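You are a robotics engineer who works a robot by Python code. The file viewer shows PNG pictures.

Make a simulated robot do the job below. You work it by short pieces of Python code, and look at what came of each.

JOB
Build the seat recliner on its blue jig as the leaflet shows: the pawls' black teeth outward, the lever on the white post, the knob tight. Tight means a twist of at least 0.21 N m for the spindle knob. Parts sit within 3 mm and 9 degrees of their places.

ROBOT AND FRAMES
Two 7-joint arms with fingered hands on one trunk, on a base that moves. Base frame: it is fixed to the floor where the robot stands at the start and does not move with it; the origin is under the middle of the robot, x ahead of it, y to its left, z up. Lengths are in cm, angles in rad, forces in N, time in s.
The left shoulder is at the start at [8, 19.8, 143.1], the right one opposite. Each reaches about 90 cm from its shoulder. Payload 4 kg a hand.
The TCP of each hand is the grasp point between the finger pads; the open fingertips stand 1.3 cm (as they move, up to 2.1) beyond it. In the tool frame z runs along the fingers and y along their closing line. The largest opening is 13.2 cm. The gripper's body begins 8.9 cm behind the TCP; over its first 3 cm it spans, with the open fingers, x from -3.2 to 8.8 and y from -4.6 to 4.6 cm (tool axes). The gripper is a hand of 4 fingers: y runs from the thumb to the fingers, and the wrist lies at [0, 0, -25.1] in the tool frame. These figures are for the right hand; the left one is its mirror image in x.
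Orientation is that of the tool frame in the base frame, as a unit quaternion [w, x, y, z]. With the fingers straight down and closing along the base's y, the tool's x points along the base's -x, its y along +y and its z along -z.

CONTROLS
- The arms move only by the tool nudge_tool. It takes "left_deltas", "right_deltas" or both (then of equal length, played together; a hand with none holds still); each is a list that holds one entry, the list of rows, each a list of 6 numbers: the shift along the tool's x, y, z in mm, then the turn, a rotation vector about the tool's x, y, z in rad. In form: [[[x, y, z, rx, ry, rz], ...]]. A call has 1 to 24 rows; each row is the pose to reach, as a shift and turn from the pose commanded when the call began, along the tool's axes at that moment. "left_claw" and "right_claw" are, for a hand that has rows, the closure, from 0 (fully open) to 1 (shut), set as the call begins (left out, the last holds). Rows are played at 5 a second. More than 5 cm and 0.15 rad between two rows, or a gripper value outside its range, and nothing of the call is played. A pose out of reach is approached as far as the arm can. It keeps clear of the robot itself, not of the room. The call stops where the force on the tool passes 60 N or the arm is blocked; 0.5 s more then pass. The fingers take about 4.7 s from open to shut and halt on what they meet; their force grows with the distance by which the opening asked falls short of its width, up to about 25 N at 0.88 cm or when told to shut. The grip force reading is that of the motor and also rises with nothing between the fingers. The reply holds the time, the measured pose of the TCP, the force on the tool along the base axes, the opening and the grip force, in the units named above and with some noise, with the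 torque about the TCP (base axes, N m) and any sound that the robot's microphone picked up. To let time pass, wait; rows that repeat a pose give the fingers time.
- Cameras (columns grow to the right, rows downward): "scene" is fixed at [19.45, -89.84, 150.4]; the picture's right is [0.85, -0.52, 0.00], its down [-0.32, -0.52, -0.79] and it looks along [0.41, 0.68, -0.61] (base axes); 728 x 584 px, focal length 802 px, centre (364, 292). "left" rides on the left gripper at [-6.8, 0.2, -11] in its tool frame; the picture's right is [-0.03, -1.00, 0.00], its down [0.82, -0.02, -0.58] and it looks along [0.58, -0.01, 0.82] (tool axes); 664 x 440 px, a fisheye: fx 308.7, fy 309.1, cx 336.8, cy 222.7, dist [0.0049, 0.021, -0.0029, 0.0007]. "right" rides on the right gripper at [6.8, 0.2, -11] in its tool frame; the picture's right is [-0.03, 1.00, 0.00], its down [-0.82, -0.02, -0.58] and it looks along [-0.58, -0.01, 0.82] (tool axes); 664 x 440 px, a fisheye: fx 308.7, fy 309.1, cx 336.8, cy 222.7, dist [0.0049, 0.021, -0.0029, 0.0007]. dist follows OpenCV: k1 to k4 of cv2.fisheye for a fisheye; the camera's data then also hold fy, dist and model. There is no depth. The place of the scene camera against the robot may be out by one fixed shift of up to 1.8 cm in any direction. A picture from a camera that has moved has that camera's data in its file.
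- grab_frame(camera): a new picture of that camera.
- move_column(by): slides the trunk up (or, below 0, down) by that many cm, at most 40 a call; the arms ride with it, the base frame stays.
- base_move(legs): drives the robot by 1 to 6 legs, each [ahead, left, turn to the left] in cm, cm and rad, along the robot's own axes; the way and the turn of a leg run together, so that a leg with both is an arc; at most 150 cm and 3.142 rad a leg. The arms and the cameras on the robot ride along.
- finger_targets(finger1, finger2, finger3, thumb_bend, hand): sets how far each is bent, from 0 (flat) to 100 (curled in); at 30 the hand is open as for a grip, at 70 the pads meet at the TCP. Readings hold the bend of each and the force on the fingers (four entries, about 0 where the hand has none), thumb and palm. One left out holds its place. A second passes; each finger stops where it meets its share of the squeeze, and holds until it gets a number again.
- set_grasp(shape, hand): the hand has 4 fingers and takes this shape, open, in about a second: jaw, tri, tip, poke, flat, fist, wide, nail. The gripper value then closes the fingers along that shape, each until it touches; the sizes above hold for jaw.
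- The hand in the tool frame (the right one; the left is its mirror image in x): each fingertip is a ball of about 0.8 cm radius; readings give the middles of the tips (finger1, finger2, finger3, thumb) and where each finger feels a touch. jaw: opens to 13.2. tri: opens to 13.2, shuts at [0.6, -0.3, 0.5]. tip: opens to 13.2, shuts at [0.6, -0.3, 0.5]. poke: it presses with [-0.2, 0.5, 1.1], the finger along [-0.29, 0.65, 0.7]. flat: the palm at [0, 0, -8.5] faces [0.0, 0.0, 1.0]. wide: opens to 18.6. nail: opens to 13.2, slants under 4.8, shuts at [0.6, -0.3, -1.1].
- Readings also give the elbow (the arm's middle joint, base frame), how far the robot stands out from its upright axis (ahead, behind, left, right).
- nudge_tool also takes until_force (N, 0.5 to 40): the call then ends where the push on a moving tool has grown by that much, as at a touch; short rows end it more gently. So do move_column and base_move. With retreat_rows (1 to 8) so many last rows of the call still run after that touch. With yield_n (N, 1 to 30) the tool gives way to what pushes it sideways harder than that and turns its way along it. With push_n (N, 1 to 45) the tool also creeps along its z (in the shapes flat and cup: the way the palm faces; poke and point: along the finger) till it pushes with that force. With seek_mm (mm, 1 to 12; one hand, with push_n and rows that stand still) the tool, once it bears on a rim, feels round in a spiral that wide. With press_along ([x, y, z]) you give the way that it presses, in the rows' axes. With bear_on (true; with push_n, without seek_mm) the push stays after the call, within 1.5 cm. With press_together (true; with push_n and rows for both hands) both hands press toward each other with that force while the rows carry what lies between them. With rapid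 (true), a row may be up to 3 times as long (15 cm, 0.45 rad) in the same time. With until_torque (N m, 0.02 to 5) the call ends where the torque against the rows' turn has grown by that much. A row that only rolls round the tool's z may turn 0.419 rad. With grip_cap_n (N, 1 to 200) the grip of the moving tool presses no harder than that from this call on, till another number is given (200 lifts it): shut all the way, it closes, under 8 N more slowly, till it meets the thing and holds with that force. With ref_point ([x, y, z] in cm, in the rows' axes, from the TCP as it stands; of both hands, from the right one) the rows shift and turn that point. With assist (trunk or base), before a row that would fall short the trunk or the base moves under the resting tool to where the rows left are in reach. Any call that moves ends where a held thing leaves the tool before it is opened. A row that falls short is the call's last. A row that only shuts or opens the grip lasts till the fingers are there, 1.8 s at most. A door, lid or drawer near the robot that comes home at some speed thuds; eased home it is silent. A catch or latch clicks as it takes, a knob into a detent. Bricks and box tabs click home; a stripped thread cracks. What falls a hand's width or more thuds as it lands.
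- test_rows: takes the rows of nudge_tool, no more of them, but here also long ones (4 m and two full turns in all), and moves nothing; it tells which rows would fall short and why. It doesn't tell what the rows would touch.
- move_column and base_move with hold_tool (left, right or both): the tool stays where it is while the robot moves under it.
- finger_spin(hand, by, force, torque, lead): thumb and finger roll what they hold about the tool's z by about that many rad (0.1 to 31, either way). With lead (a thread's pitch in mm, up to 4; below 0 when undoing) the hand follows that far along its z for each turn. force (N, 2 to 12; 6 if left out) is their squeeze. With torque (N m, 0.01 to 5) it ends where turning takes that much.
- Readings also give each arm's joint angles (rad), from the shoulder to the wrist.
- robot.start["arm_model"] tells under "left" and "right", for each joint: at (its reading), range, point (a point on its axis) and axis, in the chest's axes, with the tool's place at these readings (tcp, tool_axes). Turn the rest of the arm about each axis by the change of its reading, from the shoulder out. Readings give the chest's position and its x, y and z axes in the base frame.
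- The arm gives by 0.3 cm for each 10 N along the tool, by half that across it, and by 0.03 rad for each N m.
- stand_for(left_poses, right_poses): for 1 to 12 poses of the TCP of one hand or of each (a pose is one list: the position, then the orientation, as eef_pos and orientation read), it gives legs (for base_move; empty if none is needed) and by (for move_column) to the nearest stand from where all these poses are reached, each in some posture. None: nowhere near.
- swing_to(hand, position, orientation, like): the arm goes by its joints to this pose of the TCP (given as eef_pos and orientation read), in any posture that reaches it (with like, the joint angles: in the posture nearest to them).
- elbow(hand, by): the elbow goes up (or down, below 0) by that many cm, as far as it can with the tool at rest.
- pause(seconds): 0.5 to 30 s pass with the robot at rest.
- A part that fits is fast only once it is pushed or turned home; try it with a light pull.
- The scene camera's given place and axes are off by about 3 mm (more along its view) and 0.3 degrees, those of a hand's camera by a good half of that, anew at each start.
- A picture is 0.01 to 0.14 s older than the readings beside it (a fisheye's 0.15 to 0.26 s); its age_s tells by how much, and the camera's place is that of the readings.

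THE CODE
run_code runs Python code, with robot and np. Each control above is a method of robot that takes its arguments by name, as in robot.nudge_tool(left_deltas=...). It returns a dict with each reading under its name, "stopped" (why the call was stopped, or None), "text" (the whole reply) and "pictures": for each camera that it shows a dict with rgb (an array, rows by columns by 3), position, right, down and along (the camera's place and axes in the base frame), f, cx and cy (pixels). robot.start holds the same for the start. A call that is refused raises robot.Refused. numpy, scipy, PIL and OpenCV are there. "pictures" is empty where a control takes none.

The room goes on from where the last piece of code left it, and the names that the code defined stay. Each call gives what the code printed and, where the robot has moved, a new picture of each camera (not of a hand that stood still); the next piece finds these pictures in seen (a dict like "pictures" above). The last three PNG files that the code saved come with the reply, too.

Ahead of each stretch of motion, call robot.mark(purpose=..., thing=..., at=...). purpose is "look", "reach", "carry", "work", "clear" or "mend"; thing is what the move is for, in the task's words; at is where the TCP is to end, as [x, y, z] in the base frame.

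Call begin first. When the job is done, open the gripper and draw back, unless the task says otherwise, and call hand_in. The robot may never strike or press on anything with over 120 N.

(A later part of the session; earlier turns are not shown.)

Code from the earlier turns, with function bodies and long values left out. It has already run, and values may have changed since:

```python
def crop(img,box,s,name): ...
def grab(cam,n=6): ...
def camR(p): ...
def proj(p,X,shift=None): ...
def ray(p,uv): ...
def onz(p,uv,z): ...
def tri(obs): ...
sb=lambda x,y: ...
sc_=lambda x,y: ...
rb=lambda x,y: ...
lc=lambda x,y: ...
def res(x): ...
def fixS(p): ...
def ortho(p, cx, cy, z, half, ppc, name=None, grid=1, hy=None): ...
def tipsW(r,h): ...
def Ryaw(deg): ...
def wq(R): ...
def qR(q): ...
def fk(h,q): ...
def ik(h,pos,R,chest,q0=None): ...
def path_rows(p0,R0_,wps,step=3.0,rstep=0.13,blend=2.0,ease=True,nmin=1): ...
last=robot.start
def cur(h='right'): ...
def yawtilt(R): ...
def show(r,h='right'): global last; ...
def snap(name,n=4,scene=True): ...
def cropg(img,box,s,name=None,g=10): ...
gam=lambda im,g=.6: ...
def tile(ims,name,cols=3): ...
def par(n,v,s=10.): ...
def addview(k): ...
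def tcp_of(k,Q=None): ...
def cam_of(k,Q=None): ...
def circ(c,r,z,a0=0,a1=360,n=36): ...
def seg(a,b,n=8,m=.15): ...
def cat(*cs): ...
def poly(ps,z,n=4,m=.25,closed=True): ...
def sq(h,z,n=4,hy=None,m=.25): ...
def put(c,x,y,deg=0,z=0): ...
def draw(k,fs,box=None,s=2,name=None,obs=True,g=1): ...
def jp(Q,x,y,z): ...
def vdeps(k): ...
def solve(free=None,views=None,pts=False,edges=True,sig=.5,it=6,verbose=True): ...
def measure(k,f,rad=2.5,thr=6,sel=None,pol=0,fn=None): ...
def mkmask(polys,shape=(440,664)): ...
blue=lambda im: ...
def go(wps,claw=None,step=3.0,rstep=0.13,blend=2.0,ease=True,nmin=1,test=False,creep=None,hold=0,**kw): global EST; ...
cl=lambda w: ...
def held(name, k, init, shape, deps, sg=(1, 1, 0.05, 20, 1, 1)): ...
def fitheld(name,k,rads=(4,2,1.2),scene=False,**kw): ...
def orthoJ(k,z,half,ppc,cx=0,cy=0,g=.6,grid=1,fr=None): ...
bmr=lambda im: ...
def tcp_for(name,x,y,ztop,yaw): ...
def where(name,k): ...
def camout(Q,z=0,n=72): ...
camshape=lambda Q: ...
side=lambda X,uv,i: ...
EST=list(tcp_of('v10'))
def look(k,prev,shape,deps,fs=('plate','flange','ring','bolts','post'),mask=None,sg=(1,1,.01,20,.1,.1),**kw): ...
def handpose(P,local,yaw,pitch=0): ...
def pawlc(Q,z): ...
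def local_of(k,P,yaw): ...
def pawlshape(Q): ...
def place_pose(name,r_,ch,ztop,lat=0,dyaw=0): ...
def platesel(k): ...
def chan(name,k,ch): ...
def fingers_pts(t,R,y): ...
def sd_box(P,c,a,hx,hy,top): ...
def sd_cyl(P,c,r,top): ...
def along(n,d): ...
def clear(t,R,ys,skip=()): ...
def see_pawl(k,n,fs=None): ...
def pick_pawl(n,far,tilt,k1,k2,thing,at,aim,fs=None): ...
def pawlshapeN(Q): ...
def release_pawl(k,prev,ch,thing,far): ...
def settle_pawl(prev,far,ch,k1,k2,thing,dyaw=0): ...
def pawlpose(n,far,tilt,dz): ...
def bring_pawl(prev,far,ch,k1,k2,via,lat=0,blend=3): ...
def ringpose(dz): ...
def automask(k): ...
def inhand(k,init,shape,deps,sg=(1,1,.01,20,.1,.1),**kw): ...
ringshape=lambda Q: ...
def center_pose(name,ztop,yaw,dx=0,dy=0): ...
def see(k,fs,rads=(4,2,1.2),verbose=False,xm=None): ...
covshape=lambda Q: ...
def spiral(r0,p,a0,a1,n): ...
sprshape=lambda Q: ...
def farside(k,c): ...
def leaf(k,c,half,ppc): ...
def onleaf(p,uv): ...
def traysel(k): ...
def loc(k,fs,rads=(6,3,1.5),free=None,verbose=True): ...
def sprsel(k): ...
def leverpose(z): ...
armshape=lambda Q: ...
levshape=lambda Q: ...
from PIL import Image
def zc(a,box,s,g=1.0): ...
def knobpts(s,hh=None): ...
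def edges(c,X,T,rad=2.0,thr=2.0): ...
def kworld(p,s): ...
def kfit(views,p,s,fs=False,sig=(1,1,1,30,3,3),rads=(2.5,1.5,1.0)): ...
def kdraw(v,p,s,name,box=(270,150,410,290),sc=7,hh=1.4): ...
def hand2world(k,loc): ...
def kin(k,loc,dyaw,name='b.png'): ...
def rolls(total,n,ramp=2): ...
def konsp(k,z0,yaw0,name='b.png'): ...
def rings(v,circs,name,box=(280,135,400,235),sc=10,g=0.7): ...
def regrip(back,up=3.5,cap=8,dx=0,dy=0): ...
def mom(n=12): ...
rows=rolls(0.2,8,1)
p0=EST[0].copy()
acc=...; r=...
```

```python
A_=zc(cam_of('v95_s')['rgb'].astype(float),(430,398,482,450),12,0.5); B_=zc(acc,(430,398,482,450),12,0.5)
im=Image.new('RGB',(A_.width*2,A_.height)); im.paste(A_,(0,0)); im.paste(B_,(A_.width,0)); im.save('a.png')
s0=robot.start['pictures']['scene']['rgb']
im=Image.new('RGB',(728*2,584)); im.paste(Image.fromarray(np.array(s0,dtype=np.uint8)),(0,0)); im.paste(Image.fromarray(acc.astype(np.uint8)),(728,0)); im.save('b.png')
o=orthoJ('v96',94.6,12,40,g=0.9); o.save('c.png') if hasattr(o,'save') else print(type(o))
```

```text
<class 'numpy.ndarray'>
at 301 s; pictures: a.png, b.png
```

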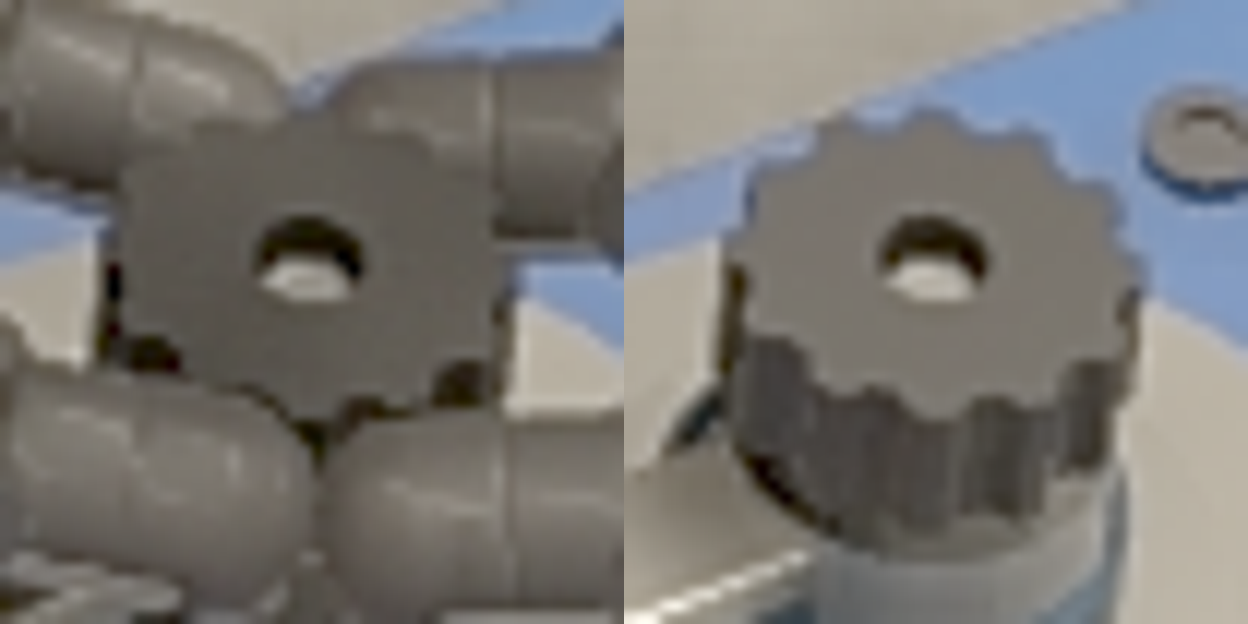

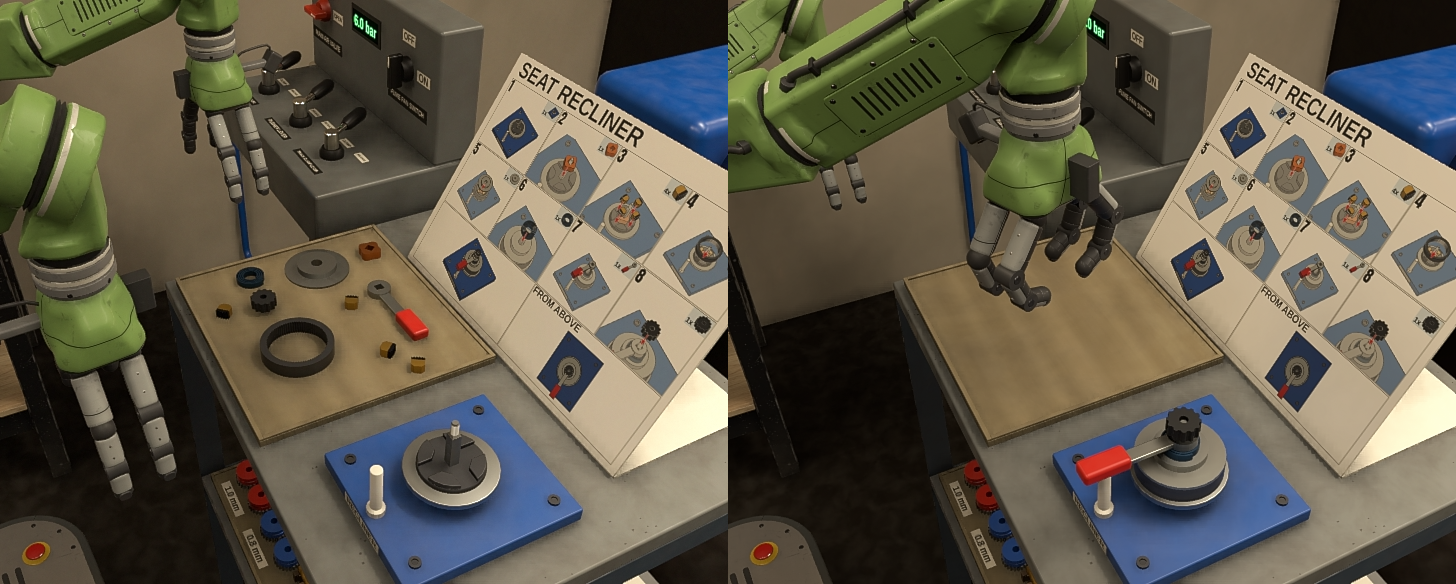

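Request:
hand_in()

```text
Handed in.
```

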